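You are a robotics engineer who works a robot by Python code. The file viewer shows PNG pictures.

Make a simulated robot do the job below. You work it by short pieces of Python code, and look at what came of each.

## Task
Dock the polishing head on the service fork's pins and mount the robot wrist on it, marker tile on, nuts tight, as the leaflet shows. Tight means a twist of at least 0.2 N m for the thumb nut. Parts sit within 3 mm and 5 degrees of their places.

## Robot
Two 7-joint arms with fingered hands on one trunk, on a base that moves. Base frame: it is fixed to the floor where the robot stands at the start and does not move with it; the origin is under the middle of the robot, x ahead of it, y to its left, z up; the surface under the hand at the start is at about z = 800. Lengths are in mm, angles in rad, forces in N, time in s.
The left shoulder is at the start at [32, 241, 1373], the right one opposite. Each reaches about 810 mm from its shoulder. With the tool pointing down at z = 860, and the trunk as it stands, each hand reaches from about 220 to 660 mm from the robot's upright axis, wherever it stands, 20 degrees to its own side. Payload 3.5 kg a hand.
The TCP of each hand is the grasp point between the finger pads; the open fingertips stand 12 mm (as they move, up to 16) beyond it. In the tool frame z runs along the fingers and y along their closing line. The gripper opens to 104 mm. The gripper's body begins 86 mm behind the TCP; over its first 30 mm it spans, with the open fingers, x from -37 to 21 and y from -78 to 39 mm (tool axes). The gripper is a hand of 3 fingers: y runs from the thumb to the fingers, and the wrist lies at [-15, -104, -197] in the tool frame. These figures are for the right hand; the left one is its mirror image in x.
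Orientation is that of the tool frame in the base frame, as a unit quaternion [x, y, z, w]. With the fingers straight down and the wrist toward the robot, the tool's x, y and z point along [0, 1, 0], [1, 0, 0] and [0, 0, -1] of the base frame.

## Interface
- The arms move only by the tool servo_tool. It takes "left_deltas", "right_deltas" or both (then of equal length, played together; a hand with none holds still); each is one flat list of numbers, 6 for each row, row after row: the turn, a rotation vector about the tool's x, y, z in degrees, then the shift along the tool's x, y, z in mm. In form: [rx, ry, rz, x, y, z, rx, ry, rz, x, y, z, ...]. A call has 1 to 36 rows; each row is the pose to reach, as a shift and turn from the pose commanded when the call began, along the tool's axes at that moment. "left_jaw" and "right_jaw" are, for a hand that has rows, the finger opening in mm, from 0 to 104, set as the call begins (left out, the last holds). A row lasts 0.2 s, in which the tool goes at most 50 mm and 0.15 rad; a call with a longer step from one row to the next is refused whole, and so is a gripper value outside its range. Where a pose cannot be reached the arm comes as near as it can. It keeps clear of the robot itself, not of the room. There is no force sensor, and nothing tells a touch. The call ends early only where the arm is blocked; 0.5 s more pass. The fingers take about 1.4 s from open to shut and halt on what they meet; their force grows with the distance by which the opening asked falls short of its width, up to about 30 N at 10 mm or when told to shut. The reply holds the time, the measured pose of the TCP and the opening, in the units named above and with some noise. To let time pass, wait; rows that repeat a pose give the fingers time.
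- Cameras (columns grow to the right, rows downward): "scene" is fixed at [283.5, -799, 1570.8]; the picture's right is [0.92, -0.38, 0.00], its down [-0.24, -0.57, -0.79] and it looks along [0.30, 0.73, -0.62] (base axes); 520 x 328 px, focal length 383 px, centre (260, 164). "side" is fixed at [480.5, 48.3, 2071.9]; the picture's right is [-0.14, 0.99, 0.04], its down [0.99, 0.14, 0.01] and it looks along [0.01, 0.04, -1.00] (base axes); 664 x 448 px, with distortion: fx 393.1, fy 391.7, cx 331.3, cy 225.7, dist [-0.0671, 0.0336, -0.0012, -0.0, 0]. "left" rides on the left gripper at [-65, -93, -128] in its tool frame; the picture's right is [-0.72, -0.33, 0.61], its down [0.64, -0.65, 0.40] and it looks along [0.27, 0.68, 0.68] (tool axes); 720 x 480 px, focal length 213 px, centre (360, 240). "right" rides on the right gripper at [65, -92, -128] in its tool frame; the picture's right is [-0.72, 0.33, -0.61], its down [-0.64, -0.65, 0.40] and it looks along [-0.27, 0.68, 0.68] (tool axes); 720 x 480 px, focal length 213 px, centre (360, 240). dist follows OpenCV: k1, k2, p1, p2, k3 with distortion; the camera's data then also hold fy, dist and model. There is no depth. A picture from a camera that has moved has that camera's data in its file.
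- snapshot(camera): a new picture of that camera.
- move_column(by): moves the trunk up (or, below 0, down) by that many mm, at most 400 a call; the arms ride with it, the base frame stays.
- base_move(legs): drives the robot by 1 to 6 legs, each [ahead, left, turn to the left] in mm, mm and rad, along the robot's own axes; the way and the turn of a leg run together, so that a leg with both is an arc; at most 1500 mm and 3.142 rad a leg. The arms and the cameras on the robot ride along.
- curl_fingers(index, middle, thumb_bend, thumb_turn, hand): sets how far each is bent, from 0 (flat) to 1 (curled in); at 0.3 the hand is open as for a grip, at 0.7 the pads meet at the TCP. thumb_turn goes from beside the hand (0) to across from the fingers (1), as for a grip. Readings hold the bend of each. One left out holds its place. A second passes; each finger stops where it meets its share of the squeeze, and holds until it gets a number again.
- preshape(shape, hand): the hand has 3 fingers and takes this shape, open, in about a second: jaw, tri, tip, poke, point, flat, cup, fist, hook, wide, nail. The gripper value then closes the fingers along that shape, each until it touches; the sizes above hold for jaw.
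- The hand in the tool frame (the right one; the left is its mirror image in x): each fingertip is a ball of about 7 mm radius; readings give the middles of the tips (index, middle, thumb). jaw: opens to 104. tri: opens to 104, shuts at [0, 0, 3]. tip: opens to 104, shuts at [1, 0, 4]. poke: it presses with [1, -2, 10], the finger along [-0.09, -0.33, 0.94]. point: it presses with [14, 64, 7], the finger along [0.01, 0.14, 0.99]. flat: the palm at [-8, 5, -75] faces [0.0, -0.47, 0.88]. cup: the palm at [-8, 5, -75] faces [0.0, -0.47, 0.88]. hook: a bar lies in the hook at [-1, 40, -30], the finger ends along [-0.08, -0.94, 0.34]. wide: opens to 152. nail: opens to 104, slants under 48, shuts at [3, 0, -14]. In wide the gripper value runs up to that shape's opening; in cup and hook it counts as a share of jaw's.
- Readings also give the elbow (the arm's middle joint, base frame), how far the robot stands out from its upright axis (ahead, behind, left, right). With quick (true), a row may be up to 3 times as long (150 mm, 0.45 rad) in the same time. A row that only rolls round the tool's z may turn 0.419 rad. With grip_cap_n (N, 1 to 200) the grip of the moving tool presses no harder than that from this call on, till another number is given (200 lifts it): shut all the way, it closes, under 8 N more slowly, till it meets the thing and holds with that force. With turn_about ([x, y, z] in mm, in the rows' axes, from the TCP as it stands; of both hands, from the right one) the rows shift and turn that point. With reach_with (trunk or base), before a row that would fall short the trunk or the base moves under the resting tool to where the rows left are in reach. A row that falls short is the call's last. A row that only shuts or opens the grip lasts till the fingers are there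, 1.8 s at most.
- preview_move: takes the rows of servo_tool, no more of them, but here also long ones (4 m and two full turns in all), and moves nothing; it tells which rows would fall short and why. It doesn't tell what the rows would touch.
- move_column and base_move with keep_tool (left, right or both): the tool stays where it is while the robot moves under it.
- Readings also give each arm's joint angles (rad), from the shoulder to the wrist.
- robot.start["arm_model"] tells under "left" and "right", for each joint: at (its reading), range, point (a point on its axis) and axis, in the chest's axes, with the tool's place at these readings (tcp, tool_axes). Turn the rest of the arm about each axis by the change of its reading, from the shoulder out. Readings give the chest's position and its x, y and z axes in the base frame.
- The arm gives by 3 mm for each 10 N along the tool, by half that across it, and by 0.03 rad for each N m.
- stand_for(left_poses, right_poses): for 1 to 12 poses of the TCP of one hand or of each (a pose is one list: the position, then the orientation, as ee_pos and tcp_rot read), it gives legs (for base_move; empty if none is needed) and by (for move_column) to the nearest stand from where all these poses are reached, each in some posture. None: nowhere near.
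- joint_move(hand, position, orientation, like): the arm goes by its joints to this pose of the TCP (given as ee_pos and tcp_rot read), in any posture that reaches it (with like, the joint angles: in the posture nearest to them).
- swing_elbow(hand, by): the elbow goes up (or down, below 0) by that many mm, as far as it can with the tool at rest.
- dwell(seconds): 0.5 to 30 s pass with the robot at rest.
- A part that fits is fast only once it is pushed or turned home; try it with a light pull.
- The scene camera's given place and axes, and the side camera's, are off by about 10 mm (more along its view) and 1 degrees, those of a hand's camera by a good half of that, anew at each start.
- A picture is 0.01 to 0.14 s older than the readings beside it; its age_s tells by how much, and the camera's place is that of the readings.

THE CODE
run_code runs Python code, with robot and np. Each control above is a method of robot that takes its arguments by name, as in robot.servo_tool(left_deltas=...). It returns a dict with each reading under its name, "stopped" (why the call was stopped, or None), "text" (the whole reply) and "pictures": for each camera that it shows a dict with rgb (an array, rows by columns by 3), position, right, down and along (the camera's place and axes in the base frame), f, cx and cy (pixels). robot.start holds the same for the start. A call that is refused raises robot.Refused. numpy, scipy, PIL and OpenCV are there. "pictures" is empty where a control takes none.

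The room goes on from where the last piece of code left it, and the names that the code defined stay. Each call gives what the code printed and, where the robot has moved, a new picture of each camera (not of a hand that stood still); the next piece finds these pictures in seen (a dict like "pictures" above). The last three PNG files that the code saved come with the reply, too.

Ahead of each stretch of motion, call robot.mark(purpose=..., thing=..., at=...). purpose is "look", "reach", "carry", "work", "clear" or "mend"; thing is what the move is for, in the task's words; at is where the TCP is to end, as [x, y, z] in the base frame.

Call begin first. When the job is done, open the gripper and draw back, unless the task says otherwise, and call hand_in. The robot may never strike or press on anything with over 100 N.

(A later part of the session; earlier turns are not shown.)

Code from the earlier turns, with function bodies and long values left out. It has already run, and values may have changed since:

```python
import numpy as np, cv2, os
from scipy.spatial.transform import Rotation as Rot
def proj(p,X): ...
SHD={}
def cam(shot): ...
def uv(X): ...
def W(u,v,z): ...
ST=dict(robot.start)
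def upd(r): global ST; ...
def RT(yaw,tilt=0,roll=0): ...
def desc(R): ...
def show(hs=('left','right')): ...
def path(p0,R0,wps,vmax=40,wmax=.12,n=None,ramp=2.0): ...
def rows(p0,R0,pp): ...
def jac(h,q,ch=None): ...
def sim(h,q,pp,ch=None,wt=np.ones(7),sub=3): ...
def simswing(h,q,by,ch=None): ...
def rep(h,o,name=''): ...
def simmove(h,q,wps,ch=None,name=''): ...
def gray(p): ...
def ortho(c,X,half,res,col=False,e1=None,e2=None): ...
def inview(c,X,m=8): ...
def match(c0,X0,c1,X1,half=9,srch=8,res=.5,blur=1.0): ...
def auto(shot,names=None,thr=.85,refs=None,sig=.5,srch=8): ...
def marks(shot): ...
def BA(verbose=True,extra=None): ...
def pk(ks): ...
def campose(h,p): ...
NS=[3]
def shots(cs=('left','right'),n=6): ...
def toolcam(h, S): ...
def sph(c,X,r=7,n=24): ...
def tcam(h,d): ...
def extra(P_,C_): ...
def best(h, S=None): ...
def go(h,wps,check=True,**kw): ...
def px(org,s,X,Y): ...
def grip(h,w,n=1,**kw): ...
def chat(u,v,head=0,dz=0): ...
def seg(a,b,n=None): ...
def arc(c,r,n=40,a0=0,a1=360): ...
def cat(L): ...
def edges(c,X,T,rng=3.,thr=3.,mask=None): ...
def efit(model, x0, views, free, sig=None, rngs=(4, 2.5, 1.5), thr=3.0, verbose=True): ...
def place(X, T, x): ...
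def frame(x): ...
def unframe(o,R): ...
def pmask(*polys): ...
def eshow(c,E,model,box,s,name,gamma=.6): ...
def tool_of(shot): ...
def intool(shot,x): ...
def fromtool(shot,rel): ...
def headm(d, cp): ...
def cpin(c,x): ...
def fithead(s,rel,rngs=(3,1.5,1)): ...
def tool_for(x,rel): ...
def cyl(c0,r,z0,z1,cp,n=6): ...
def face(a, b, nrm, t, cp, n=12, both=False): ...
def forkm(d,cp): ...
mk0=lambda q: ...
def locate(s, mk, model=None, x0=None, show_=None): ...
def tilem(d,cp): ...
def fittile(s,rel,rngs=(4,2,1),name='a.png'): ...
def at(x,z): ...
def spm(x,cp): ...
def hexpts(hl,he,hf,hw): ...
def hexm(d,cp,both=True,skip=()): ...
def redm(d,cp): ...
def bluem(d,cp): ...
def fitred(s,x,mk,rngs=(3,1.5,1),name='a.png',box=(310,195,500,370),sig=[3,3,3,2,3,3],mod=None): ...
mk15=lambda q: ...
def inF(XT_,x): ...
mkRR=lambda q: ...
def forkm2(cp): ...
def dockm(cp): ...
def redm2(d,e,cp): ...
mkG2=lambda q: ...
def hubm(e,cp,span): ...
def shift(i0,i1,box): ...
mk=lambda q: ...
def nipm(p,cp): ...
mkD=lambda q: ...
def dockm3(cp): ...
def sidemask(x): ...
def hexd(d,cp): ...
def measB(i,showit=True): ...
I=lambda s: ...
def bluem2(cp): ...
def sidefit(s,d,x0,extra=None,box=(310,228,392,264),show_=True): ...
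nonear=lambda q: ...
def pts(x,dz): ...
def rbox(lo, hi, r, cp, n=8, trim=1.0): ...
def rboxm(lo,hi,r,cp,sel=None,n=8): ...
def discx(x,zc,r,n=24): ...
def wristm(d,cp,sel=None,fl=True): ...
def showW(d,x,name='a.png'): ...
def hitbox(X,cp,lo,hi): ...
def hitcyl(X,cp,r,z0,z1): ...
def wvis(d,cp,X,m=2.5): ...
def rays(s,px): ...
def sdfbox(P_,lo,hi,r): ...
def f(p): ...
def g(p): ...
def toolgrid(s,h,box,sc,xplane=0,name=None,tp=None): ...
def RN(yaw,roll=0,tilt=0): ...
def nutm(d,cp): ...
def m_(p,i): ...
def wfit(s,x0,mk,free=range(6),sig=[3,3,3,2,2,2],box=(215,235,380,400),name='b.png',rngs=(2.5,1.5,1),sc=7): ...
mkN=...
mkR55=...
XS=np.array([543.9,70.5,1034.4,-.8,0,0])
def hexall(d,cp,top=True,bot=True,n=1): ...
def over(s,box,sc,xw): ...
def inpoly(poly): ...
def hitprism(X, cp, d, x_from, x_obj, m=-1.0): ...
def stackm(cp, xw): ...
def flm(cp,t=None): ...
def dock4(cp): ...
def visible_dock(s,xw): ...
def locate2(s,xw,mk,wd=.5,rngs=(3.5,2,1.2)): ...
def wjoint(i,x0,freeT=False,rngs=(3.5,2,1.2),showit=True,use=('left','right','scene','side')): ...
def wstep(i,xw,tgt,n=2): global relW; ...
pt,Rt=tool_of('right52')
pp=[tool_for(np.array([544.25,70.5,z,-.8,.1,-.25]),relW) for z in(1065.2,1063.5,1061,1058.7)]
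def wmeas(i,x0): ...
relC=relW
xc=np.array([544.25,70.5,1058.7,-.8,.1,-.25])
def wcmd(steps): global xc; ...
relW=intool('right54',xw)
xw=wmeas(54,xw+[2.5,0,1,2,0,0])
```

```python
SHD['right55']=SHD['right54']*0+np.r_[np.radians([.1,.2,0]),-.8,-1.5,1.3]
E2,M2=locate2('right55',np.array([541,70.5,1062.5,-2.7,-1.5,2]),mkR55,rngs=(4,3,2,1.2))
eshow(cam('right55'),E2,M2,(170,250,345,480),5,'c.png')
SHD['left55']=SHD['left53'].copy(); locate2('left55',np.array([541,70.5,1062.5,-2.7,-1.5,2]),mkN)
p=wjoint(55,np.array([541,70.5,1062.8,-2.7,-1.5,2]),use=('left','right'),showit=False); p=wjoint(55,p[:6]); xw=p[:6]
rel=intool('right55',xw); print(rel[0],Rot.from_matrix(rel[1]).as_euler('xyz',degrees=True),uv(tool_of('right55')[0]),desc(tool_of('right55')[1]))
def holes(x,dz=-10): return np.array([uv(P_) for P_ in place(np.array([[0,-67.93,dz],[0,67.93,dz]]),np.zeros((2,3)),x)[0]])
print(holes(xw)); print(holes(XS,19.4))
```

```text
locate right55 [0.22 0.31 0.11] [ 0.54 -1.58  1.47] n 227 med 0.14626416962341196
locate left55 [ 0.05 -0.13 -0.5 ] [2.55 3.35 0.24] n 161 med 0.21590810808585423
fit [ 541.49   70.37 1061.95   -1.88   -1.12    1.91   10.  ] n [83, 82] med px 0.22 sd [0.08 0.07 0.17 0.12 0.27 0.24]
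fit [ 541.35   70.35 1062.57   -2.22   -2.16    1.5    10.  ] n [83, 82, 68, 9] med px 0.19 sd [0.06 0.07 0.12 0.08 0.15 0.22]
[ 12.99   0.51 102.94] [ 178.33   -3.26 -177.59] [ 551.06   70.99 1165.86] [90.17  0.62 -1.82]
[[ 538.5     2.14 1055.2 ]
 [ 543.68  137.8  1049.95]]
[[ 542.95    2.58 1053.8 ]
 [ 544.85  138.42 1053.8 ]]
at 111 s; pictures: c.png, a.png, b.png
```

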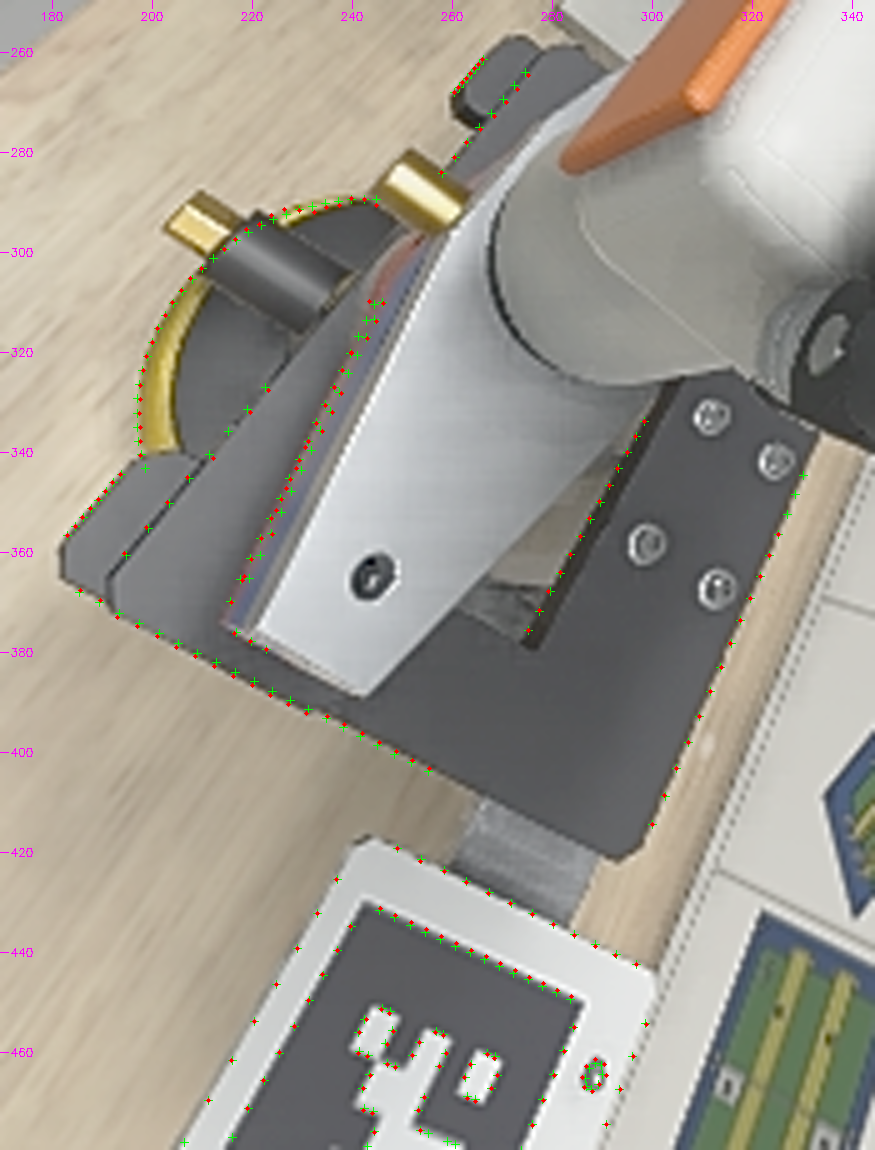

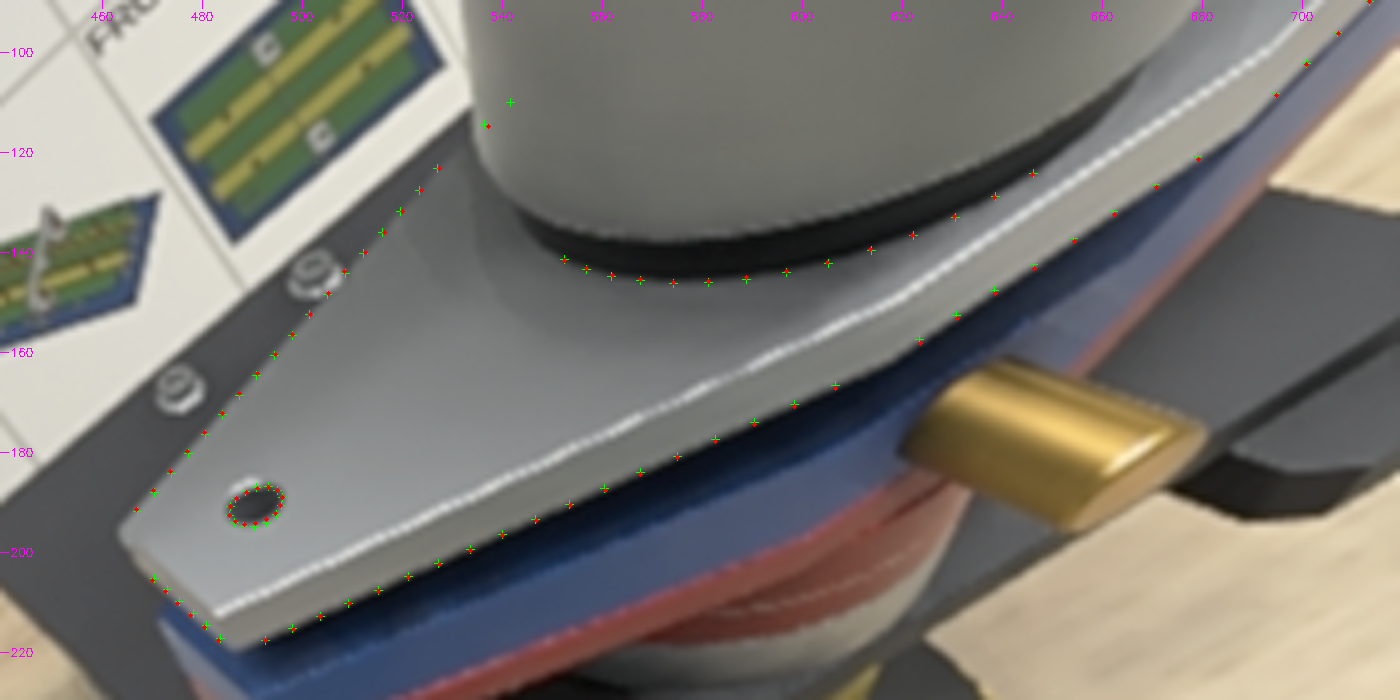

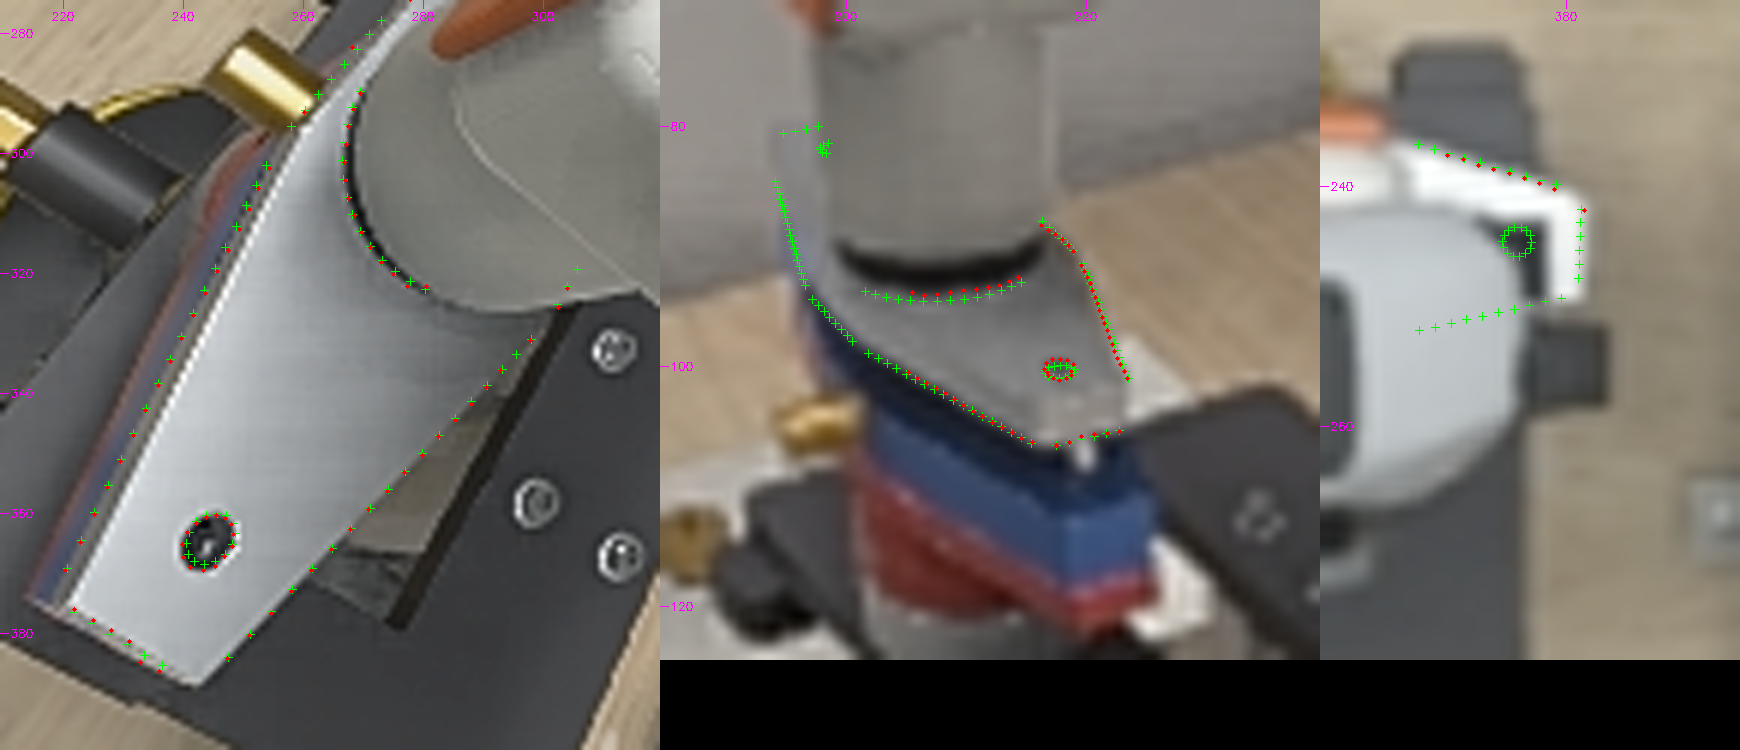

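```python
wcmd([[0,0,.9,0,-.6,0],[1.1,0,.9,1.0,-.6,0],[2.2,0,.9,2.0,-.6,0]])
def wmeas(i,x0):
    j=NS[0]; shots(('left','right','side','scene'),8); x0=np.array(x0,float)
    for c,mk,d0 in(('left',mkN,SHD['left%d'%i]),('right',mkR55,np.r_[np.radians([.15,.2,.05]),-.4,-1.6,1.4])):
        s=c+str(j); bestd=None
        import io,contextlib
        for off in([0,0,0],[1.5,0,0],[-1.5,0,0],[0,1.5,0],[0,-1.5,0]):
            SHD[s]=d0+np.r_[0,0,0,off]
            with contextlib.redirect_stdout(io.StringIO()): (e,n,ok),(X,T)=locate2(s,x0,mk,rngs=(3,2,1.2))
            res=np.abs(((proj(cam(s),X)-e)*n).sum(1)); sc=((res<.5)&ok).sum()
            if bestd is None or sc>bestd[0]: bestd=(sc,SHD[s].copy())
        SHD[s]=bestd[1]; print(s,bestd[0],np.degrees(SHD[s][:3]),SHD[s][3:])
    x0=fromtool('right%d'%j,relW); print('if rigid',x0,'tool',uv(tool_of('right%d'%j)[0]))
    p=wjoint(j,x0,use=('left','right'),showit=False,rngs=(4.5,3,2,1.2)); p=wjoint(j,p[:6],rngs=(2,1.2))
    rel=intool('right%d'%j,p[:6]); print(rel[0],Rot.from_matrix(rel[1]).as_euler('xyz',degrees=True)); print(holes(p[:6])); return p[:6]
relW=intool('right55',xw)
xw=wmeas(55,xw+[2,0,1,1.5,0,0])
```

```text
right uvz [ 553.58   71.05 1165.6 ] yaw,tilt,roll [92.53  1.54 -1.7 ] w 45.9 elbow [ 334.6  -177.19 1318.4 ] q [1.792, -0.377, -1.379, 0.424, 1.986, -1.36, -0.963]
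t 111.6 base [45.5, -23.5, -0.001] chest [69.5, -24.0, 1276.7] [0.9969, 0.0013, -0.0783]
[[6.2, 34.3, 4.3], [-10.2, 35.7, 3.8], [-0.4, -31.5, 2.7]] cmd [ 550.75   70.5  1064.2     3.9    -1.3    -0.25]
shots 56
left56 131 [ 0.08 -0.05 -0.21] [0.75 1.21 0.44]
right56 153 [0.15 0.17 0.01] [ 0.06 -1.64  0.77]
if rigid [ 543.3    70.2  1063.78    0.23   -2.76    1.43] tool [ 553.01   72.22 1167.06]
fit [ 541.62   70.27 1067.51   -3.33   -6.34   -0.14   10.  ] n [43, 63] med px 0.33 sd [0.13 0.09 0.35 0.12 0.37 0.61]
fit [ 541.14   70.41 1069.05   -3.38   -7.23   -0.95   10.  ] n [42, 52, 41, 6] med px 0.25 sd [0.11 0.09 0.2  0.11 0.22 0.54]
[14.98  0.72 97.59] [ 173.8    -0.52 -174.05]
[[ 537.23    1.87 1067.6 ]
 [ 545.37  136.43 1050.67]]
at 112 s; pictures: scene, side, a.png, b.png
```

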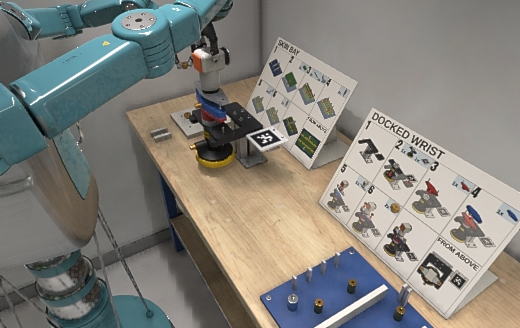

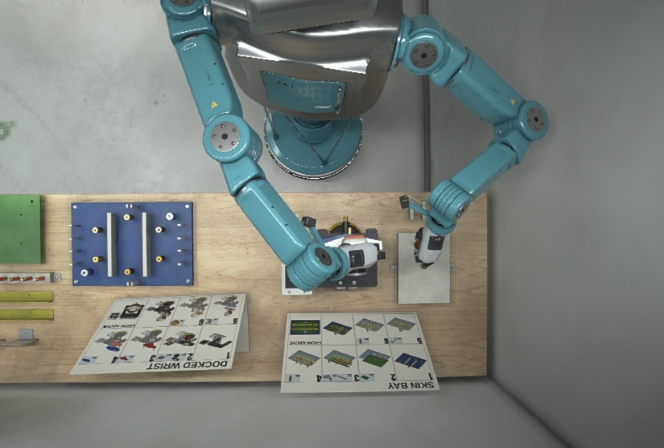

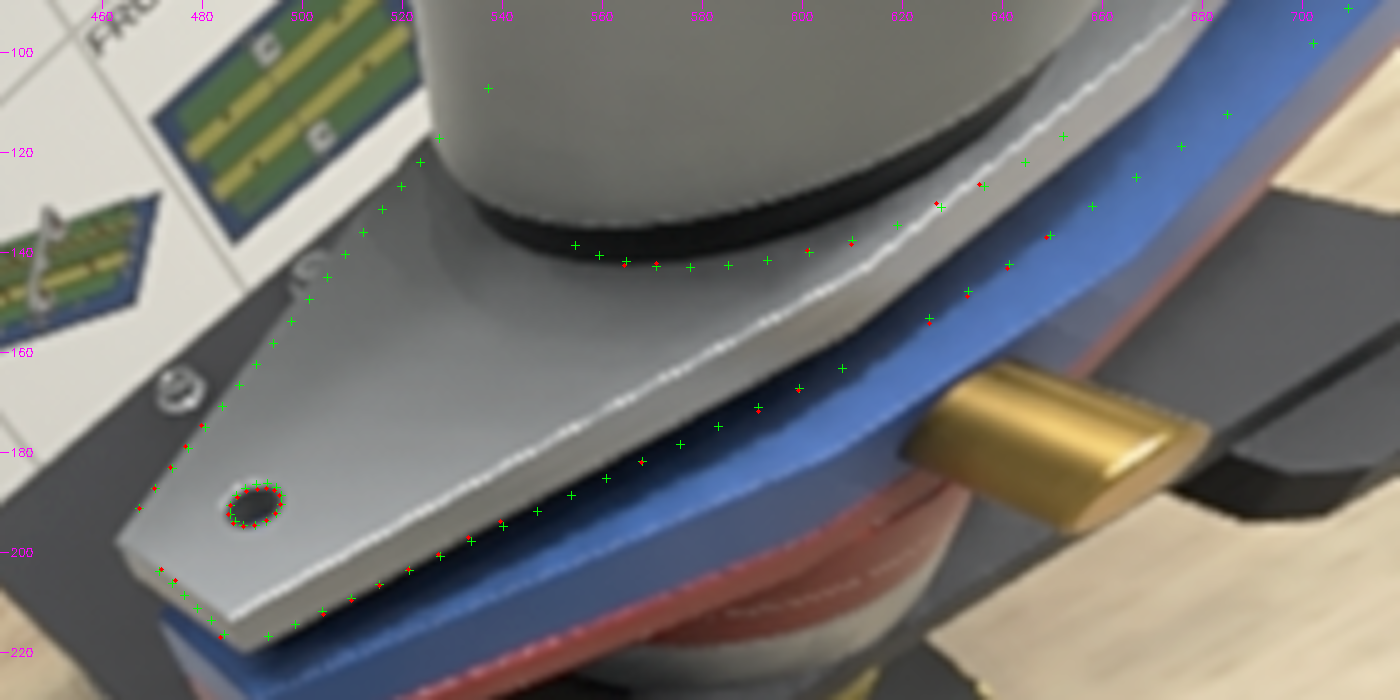

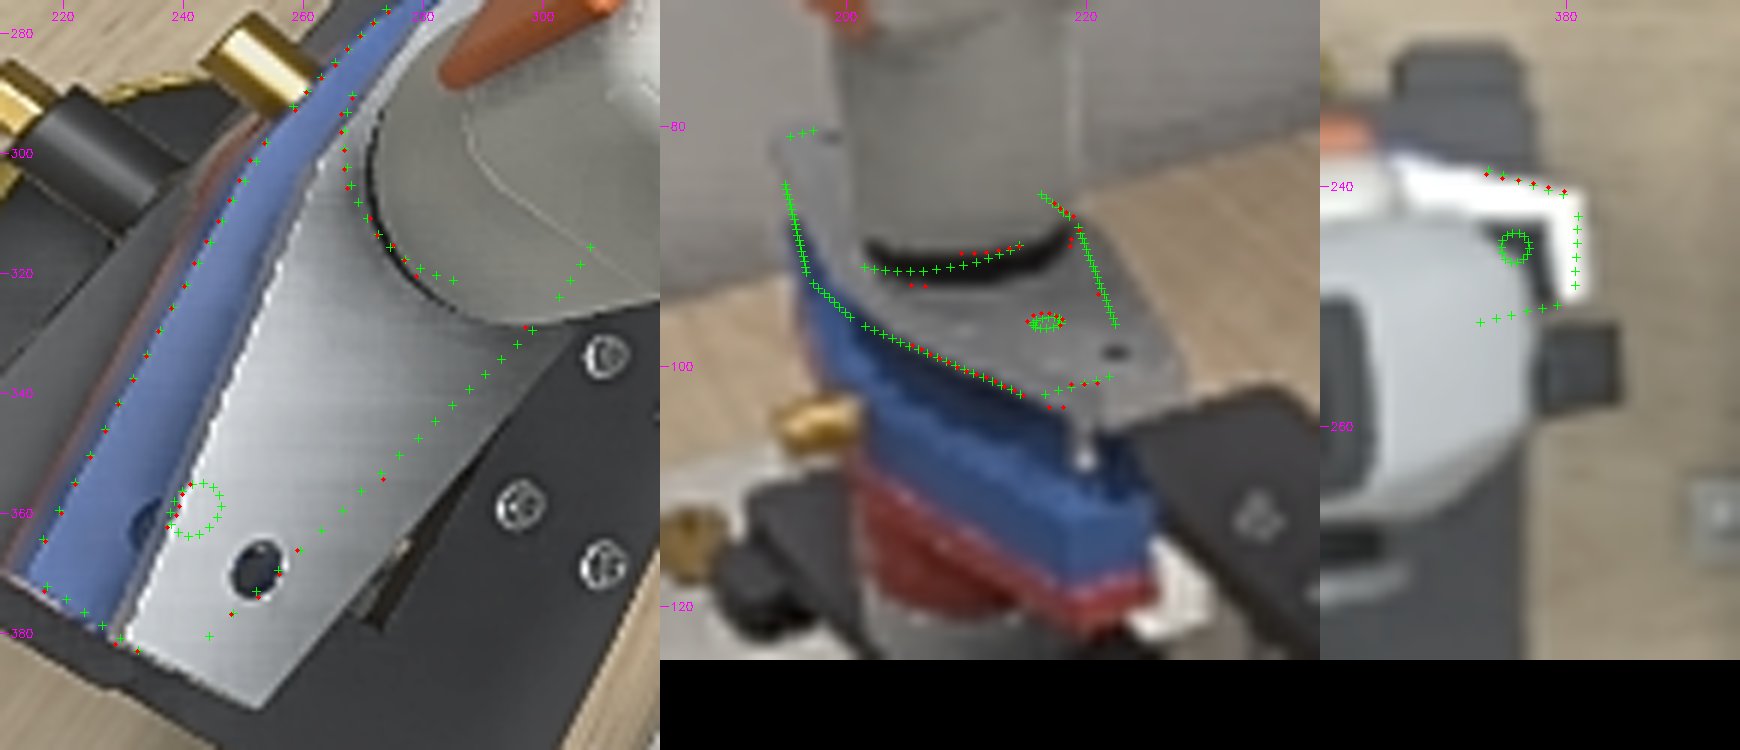

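```python
x0=np.array([547.5,70.5,1063.5,2.3,-2.3,0])
locate2('left56',x0,mkN,rngs=(2,1.2)); locate2('right56',x0,mkR55,rngs=(2,1.2))
p=wjoint(56,x0,use=('left','right'),showit=False,rngs=(4,3,2,1.2)); p=wjoint(56,p[:6],rngs=(2,1.2)); xw=p[:6]
rel=intool('right56',xw); print(rel[0],Rot.from_matrix(rel[1]).as_euler('xyz',degrees=True),uv(tool_of('right56')[0]),desc(tool_of('right56')[1])); print(holes(xw))
```

```text
locate left56 [ 0.14 -0.02 -0.12] [0.5  1.03 0.54] n 169 med 0.1766887050499737
locate right56 [0.13 0.18 0.06] [ 0.09 -1.32  1.04] n 249 med 0.1807704825245457
fit [ 548.68   70.43 1063.27    3.39   -1.43    0.12   10.  ] n [92, 88] med px 0.16 sd [0.06 0.05 0.1  0.05 0.08 0.23]
fit [ 548.67   70.47 1063.32    3.37   -1.47    0.23   10.  ] n [92, 90, 73, 9] med px 0.16 sd [0.05 0.05 0.09 0.05 0.08 0.22]
[  7.9    0.56 103.25] [179.71  -2.06 179.21] [ 553.33   72.18 1166.76] [92.58  1.14 -1.75]
[[ 552.62    2.43 1055.05]
 [ 544.63  138.01 1051.6 ]]
at 112 s; pictures: a.png, b.png
```

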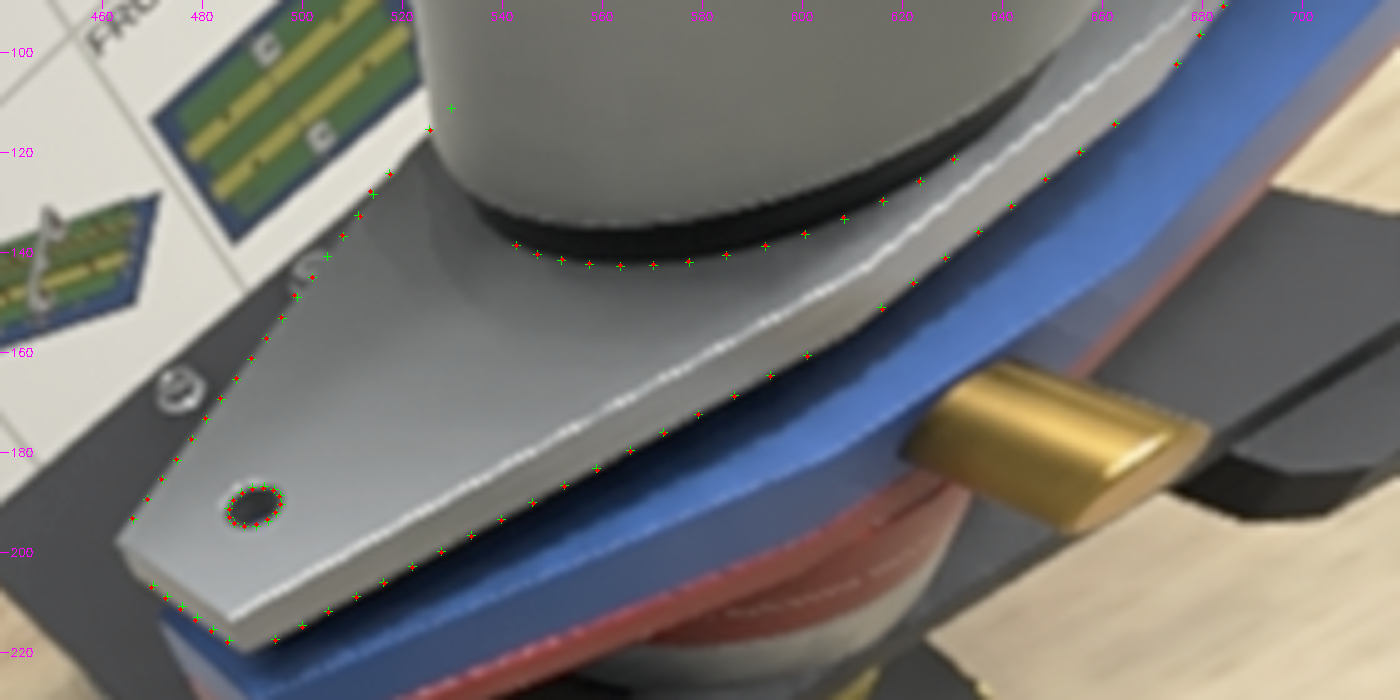

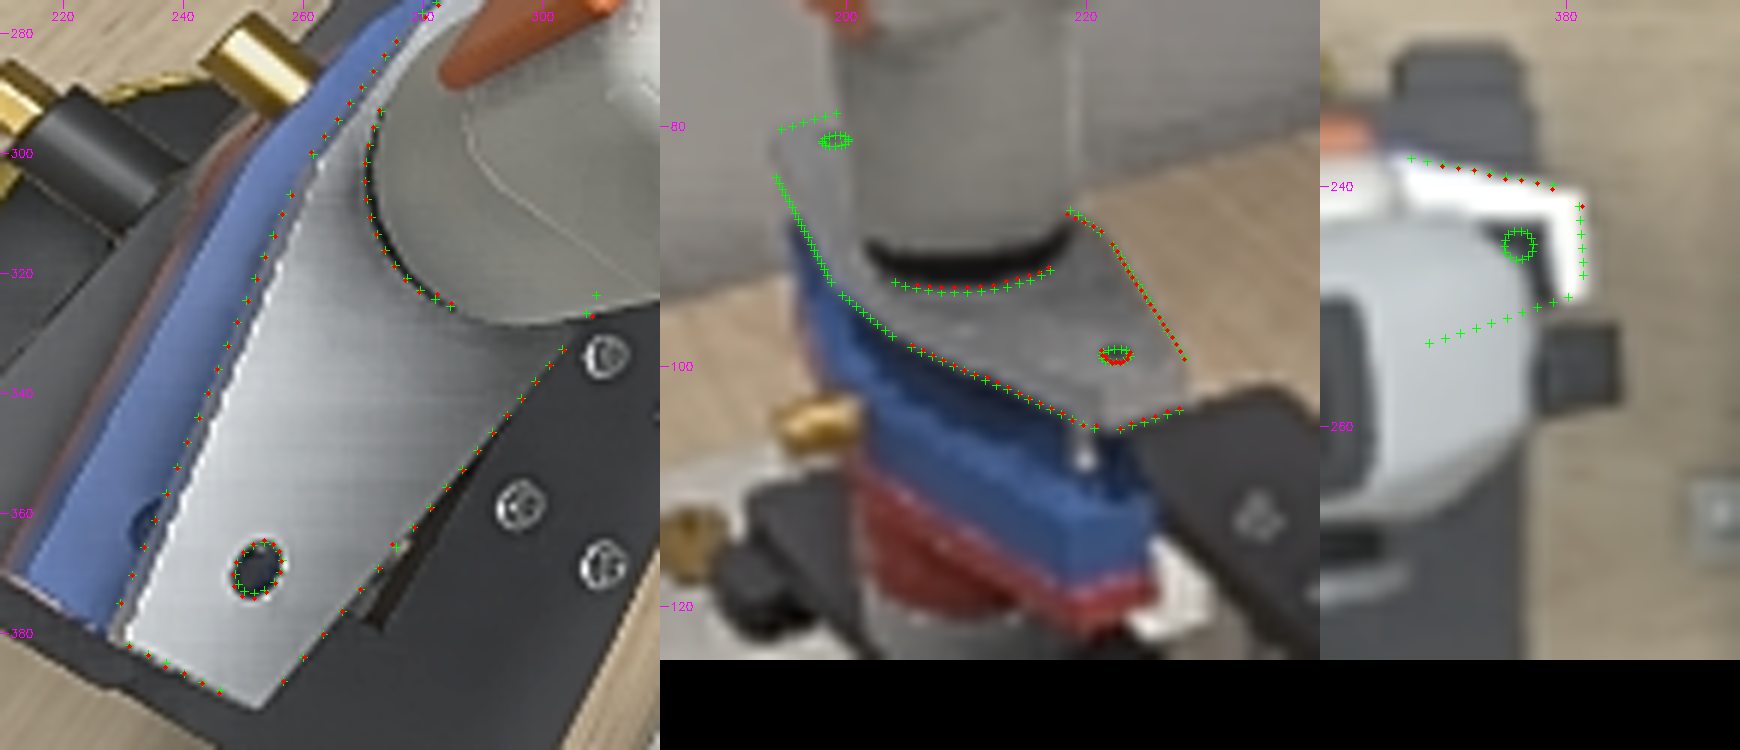

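```python
wcmd([[-1.4,0,.2,-1.2,0,0],[-3.6,0,.2,-3.05,0,0],[-4.8,0,.2,-4.08,0,0]])
relW=intool('right56',xw)
xw=wmeas(56,xw+[-4.8,0,0,-4.1,0,0])
```

```text
right uvz [ 547.86   69.93 1167.4 ] yaw,tilt,roll [88.4   1.49 -1.98] w 45.9 elbow [ 342.68 -208.02 1318.4 ] q [1.787, -0.274, -1.417, 0.656, 1.962, -1.271, -0.78]
t 112.7 base [45.5, -23.5, -0.001] chest [69.5, -24.0, 1276.8] [0.9969, 0.0013, -0.0783]
[[6.2, 34.3, 4.3], [-10.2, 35.7, 3.8], [-0.4, -31.5, 2.7]] cmd [ 545.95   70.5  1064.4    -0.18   -1.3    -0.25]
shots 57
left57 136 [ 0.15 -0.01 -0.08] [0.38 0.76 0.47]
right57 201 [0.12 0.21 0.06] [-0.69 -0.91  0.63]
if rigid [ 544.11   70.59 1063.18   -0.7    -1.56    0.17] tool [ 548.58   72.16 1166.63]
fit [ 543.94   70.24 1063.61   -0.72   -1.78   -0.22   10.  ] n [83, 83] med px 0.17 sd [0.07 0.06 0.16 0.09 0.24 0.27]
fit [ 543.92   70.29 1063.63   -0.68   -1.69    0.02   10.  ] n [82, 81, 70, 10] med px 0.16 sd [0.05 0.06 0.1  0.07 0.14 0.24]
[  8.07   0.25 102.81] [179.59  -1.9  179.2 ]
[[ 543.1     2.1  1055.64]
 [ 544.72  137.89 1051.64]]
at 113 s; pictures: scene, right, side, a.png, b.png
```

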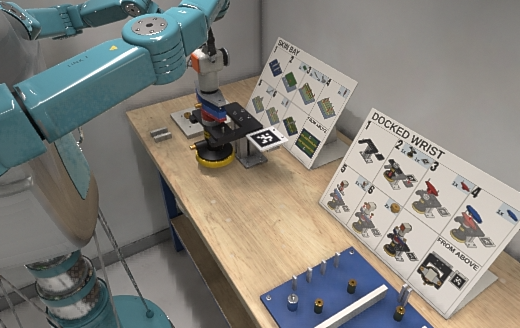

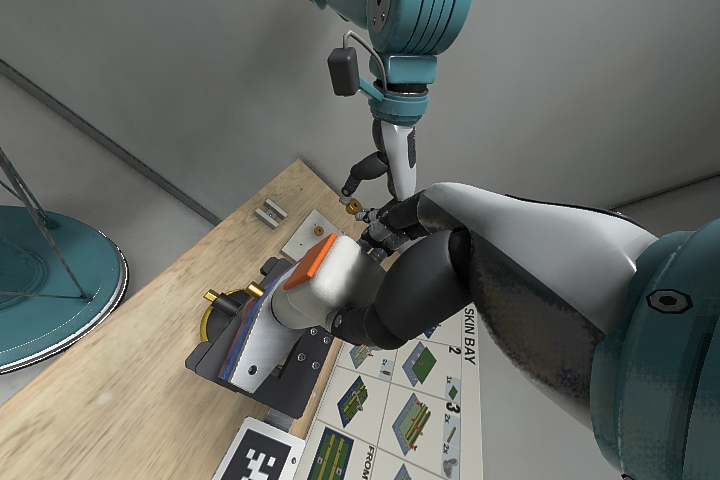

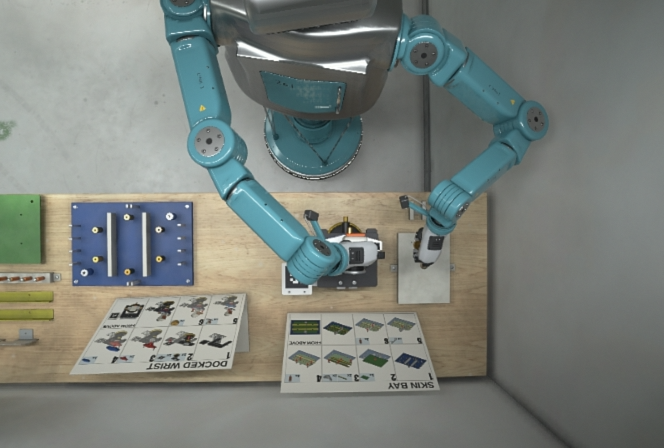

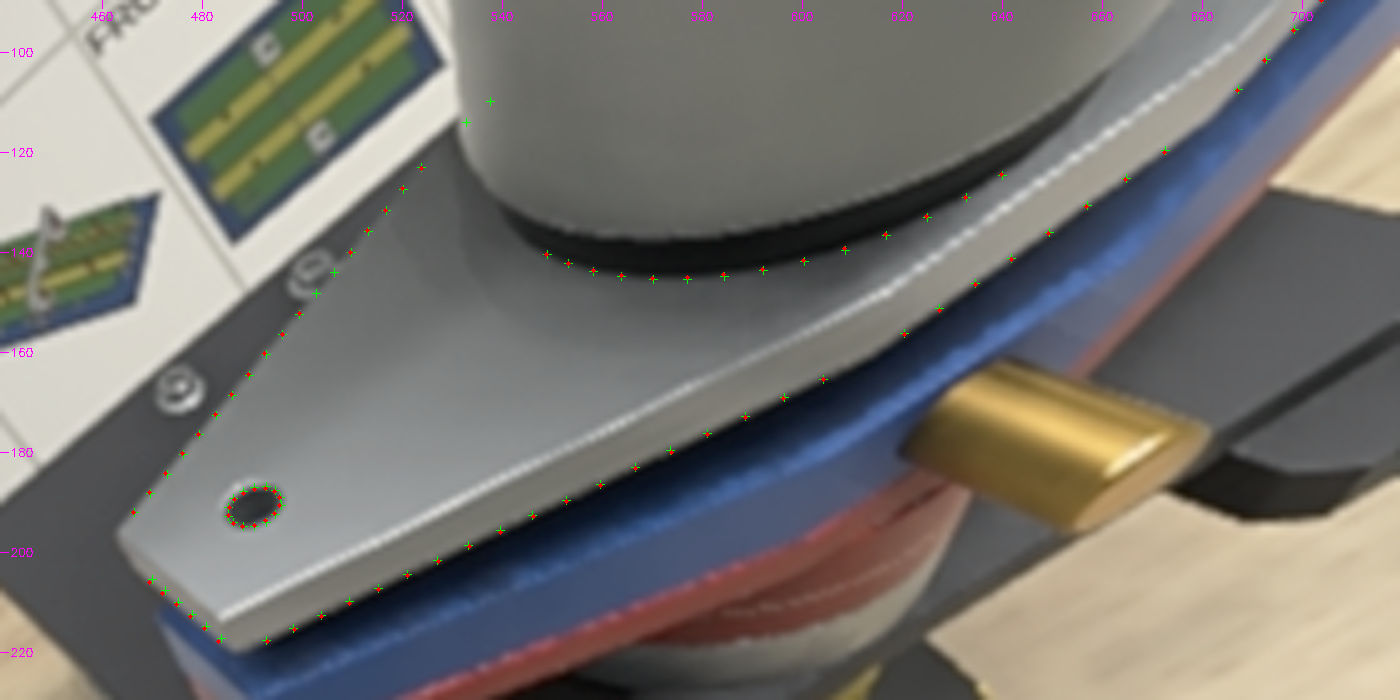

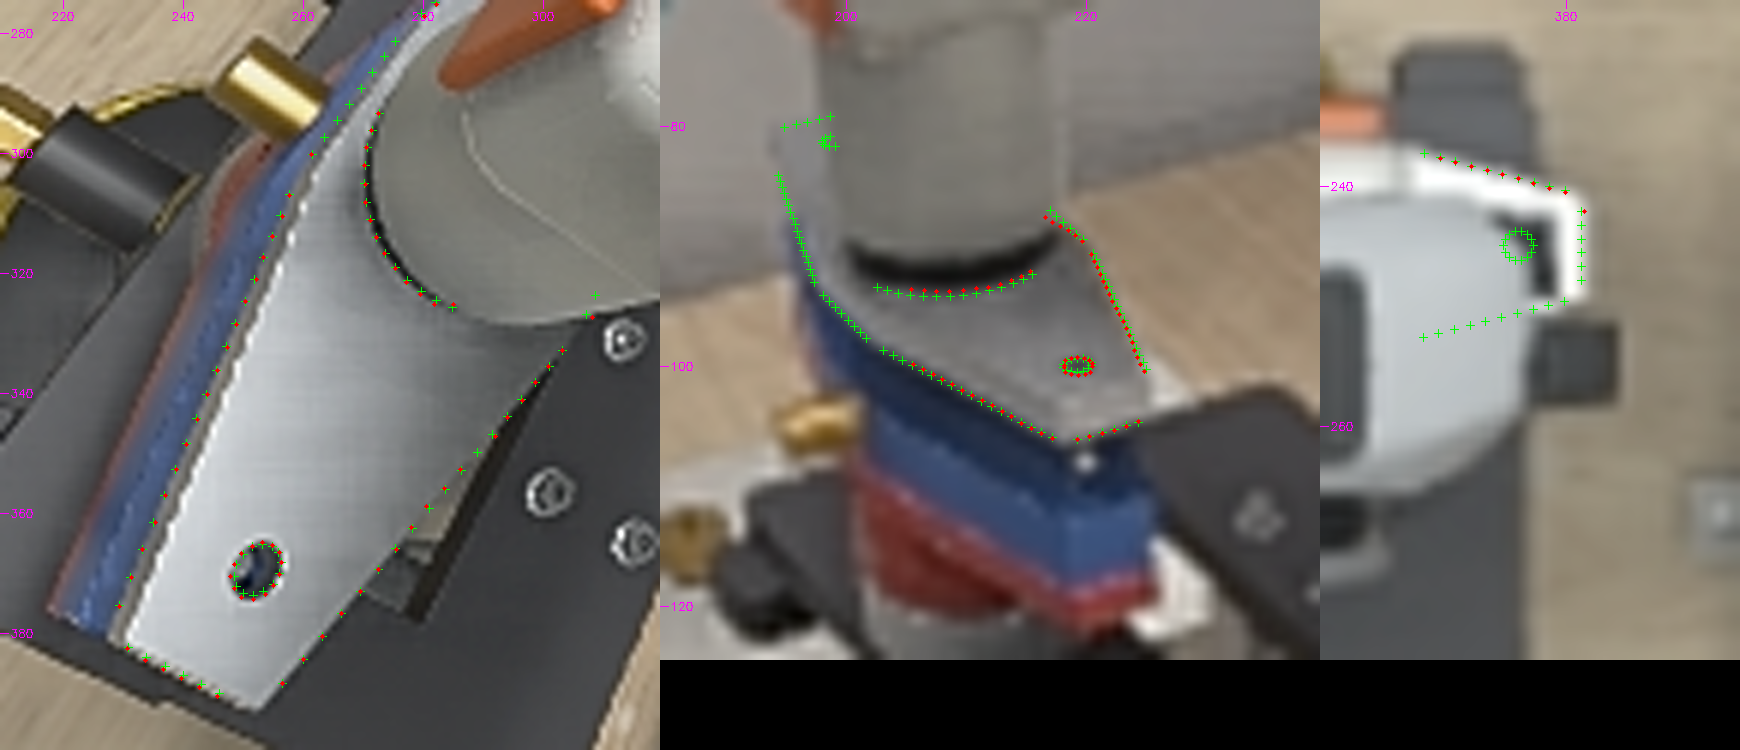

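```python
wcmd([[0,0,-1.3,0,.4,0],[0,0,-3,0,.9,0],[0,0,-5,0,1.4,0]])
relW=intool('right57',xw)
xw=wmeas(57,xw+[0,0,-5,0,1.4,0])
```

```text
right uvz [ 548.96   68.37 1161.6 ] yaw,tilt,roll [88.42  0.1  -1.83] w 45.7 elbow [ 344.85 -216.3  1314.4 ] q [1.765, -0.234, -1.414, 0.719, 1.958, -1.239, -0.77]
t 113.7 base [45.5, -23.5, -0.001] chest [69.4, -23.9, 1276.8] [0.9969, 0.0013, -0.0782]
[[6.2, 34.3, 4.3], [-10.2, 35.7, 3.8], [-0.2, -32.0, 3.9]] cmd [ 545.95   70.5  1059.4    -0.18    0.1    -0.25]
shots 58
left58 130 [ 0.16 -0.02  0.02] [-0.13  0.37 -0.01]
right58 186 [0.24 0.29 0.09] [-0.53 -1.98  1.49]
if rigid [ 544.24   70.07 1058.25   -0.58   -0.23   -0.09] tool [ 548.72   69.34 1161.28]
fit [ 543.6    70.02 1059.32   -1.     -0.03   -0.27   10.  ] n [85, 81] med px 0.17 sd [0.07 0.06 0.17 0.1  0.25 0.29]
fit [ 543.56   70.06 1059.41   -0.96    0.02   -0.05   10.  ] n [85, 80, 70, 10] med px 0.15 sd [0.06 0.06 0.11 0.07 0.14 0.26]
[  8.7    0.23 101.63] [179.82  -1.94 179.58]
[[ 542.43    2.15 1049.38]
 [ 544.71  137.99 1049.43]]
at 114 s; pictures: scene, right, side, a.png, b.png
```

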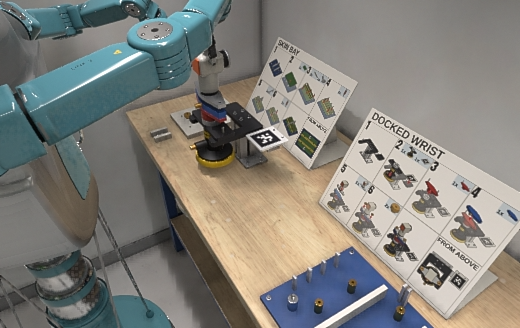

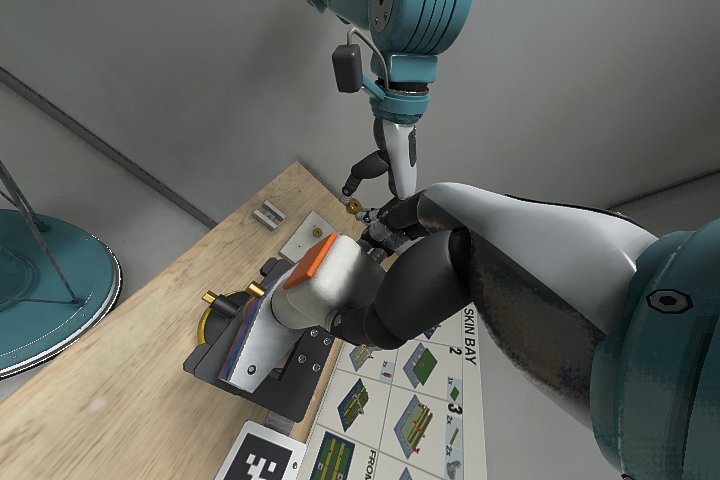

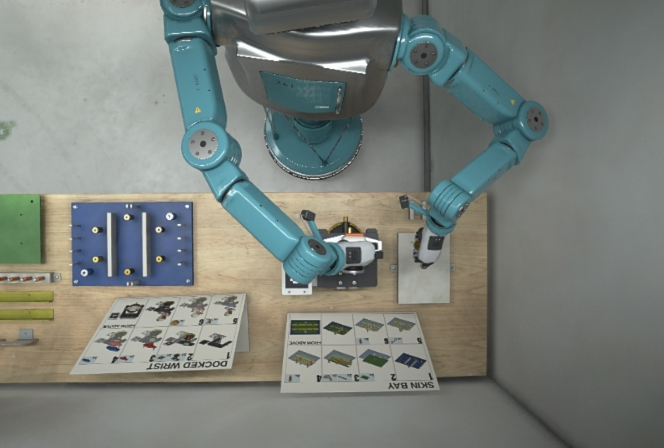

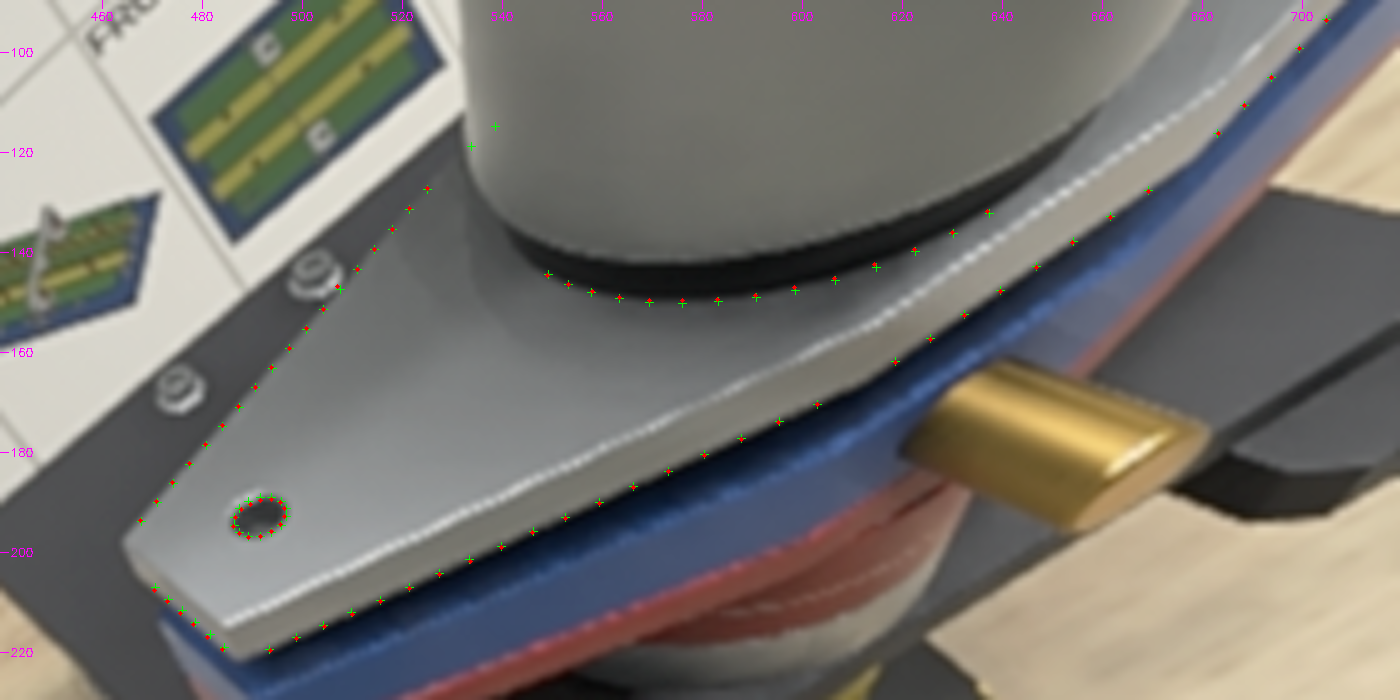

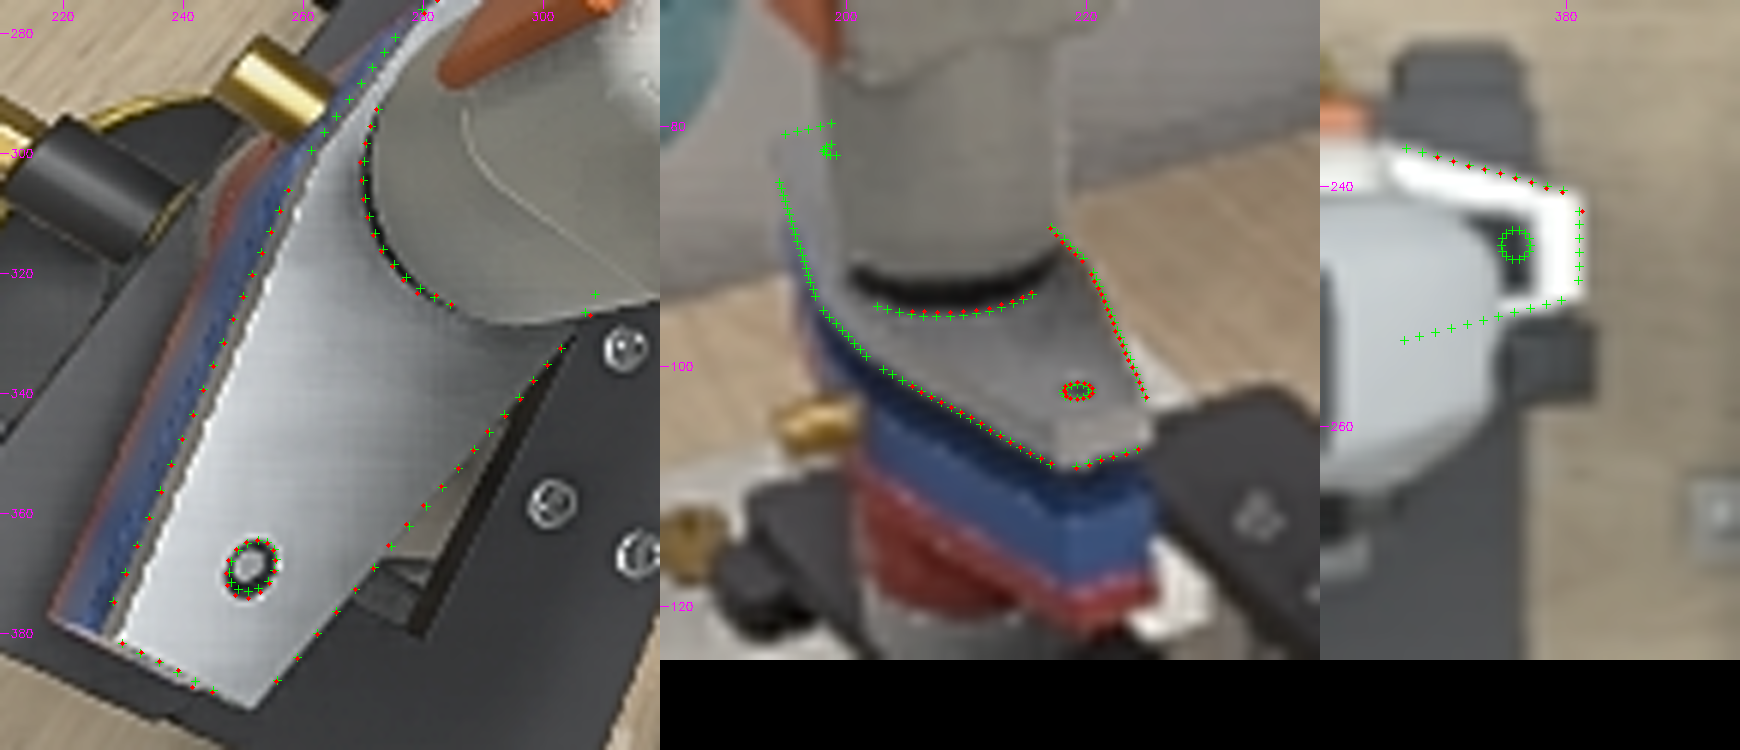

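```python
robot.mark(purpose='carry',thing='robot wrist',at=[float(x) for x in W(548.5,69.5,1146)])
wcmd([[-.2,0,-4,0,0,0],[-.3,0,-10,0,0,0],[-.3,0,-15,0,0,0],[-.3,0,-18,0,0,0]])
relW=intool('right58',xw)
xw=wmeas(58,xw+[0,0,-15,0,0,0])
```

```text
right uvz [ 547.3    69.51 1148.1 ] yaw,tilt,roll [88.42  0.   -2.07] w 45.7 elbow [ 346.94 -221.54 1312.3 ] q [1.772, -0.218, -1.506, 0.749, 2.037, -1.18, -0.78]
t 115.0 base [45.5, -23.5, -0.001] chest [68.8, -24.2, 1276.4] [0.997, 0.0013, -0.0778]
[[6.2, 34.3, 4.3], [-10.2, 35.7, 3.8], [-0.2, -32.0, 3.9]] cmd [ 545.65   70.5  1041.4    -0.18    0.1    -0.25]
shots 59
left59 117 [ 0.03 -0.09 -0.38] [1.26 0.97 1.24]
right59 162 [ 0.19  0.25 -0.02] [-0.86 -1.05  1.41]
if rigid [ 542.72   70.78 1046.04   -1.01    0.09   -0.15] tool [ 547.7    69.91 1147.92]
fit [ 543.67   70.35 1045.18   -0.56    0.11   -0.38   10.  ] n [93, 82] med px 0.12 sd [0.06 0.06 0.12 0.06 0.1  0.21]
fit [ 543.61   70.45 1045.37   -0.54    0.09   -0.26   10.  ] n [94, 82, 71, 9] med px 0.14 sd [0.06 0.06 0.11 0.06 0.09 0.21]
[  7.84  -0.08 102.34] [179.84  -1.83 179.11]
[[ 543.01    2.54 1035.26]
 [ 544.3   138.39 1035.48]]
at 115 s; pictures: scene, right, side, a.png, b.png
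```

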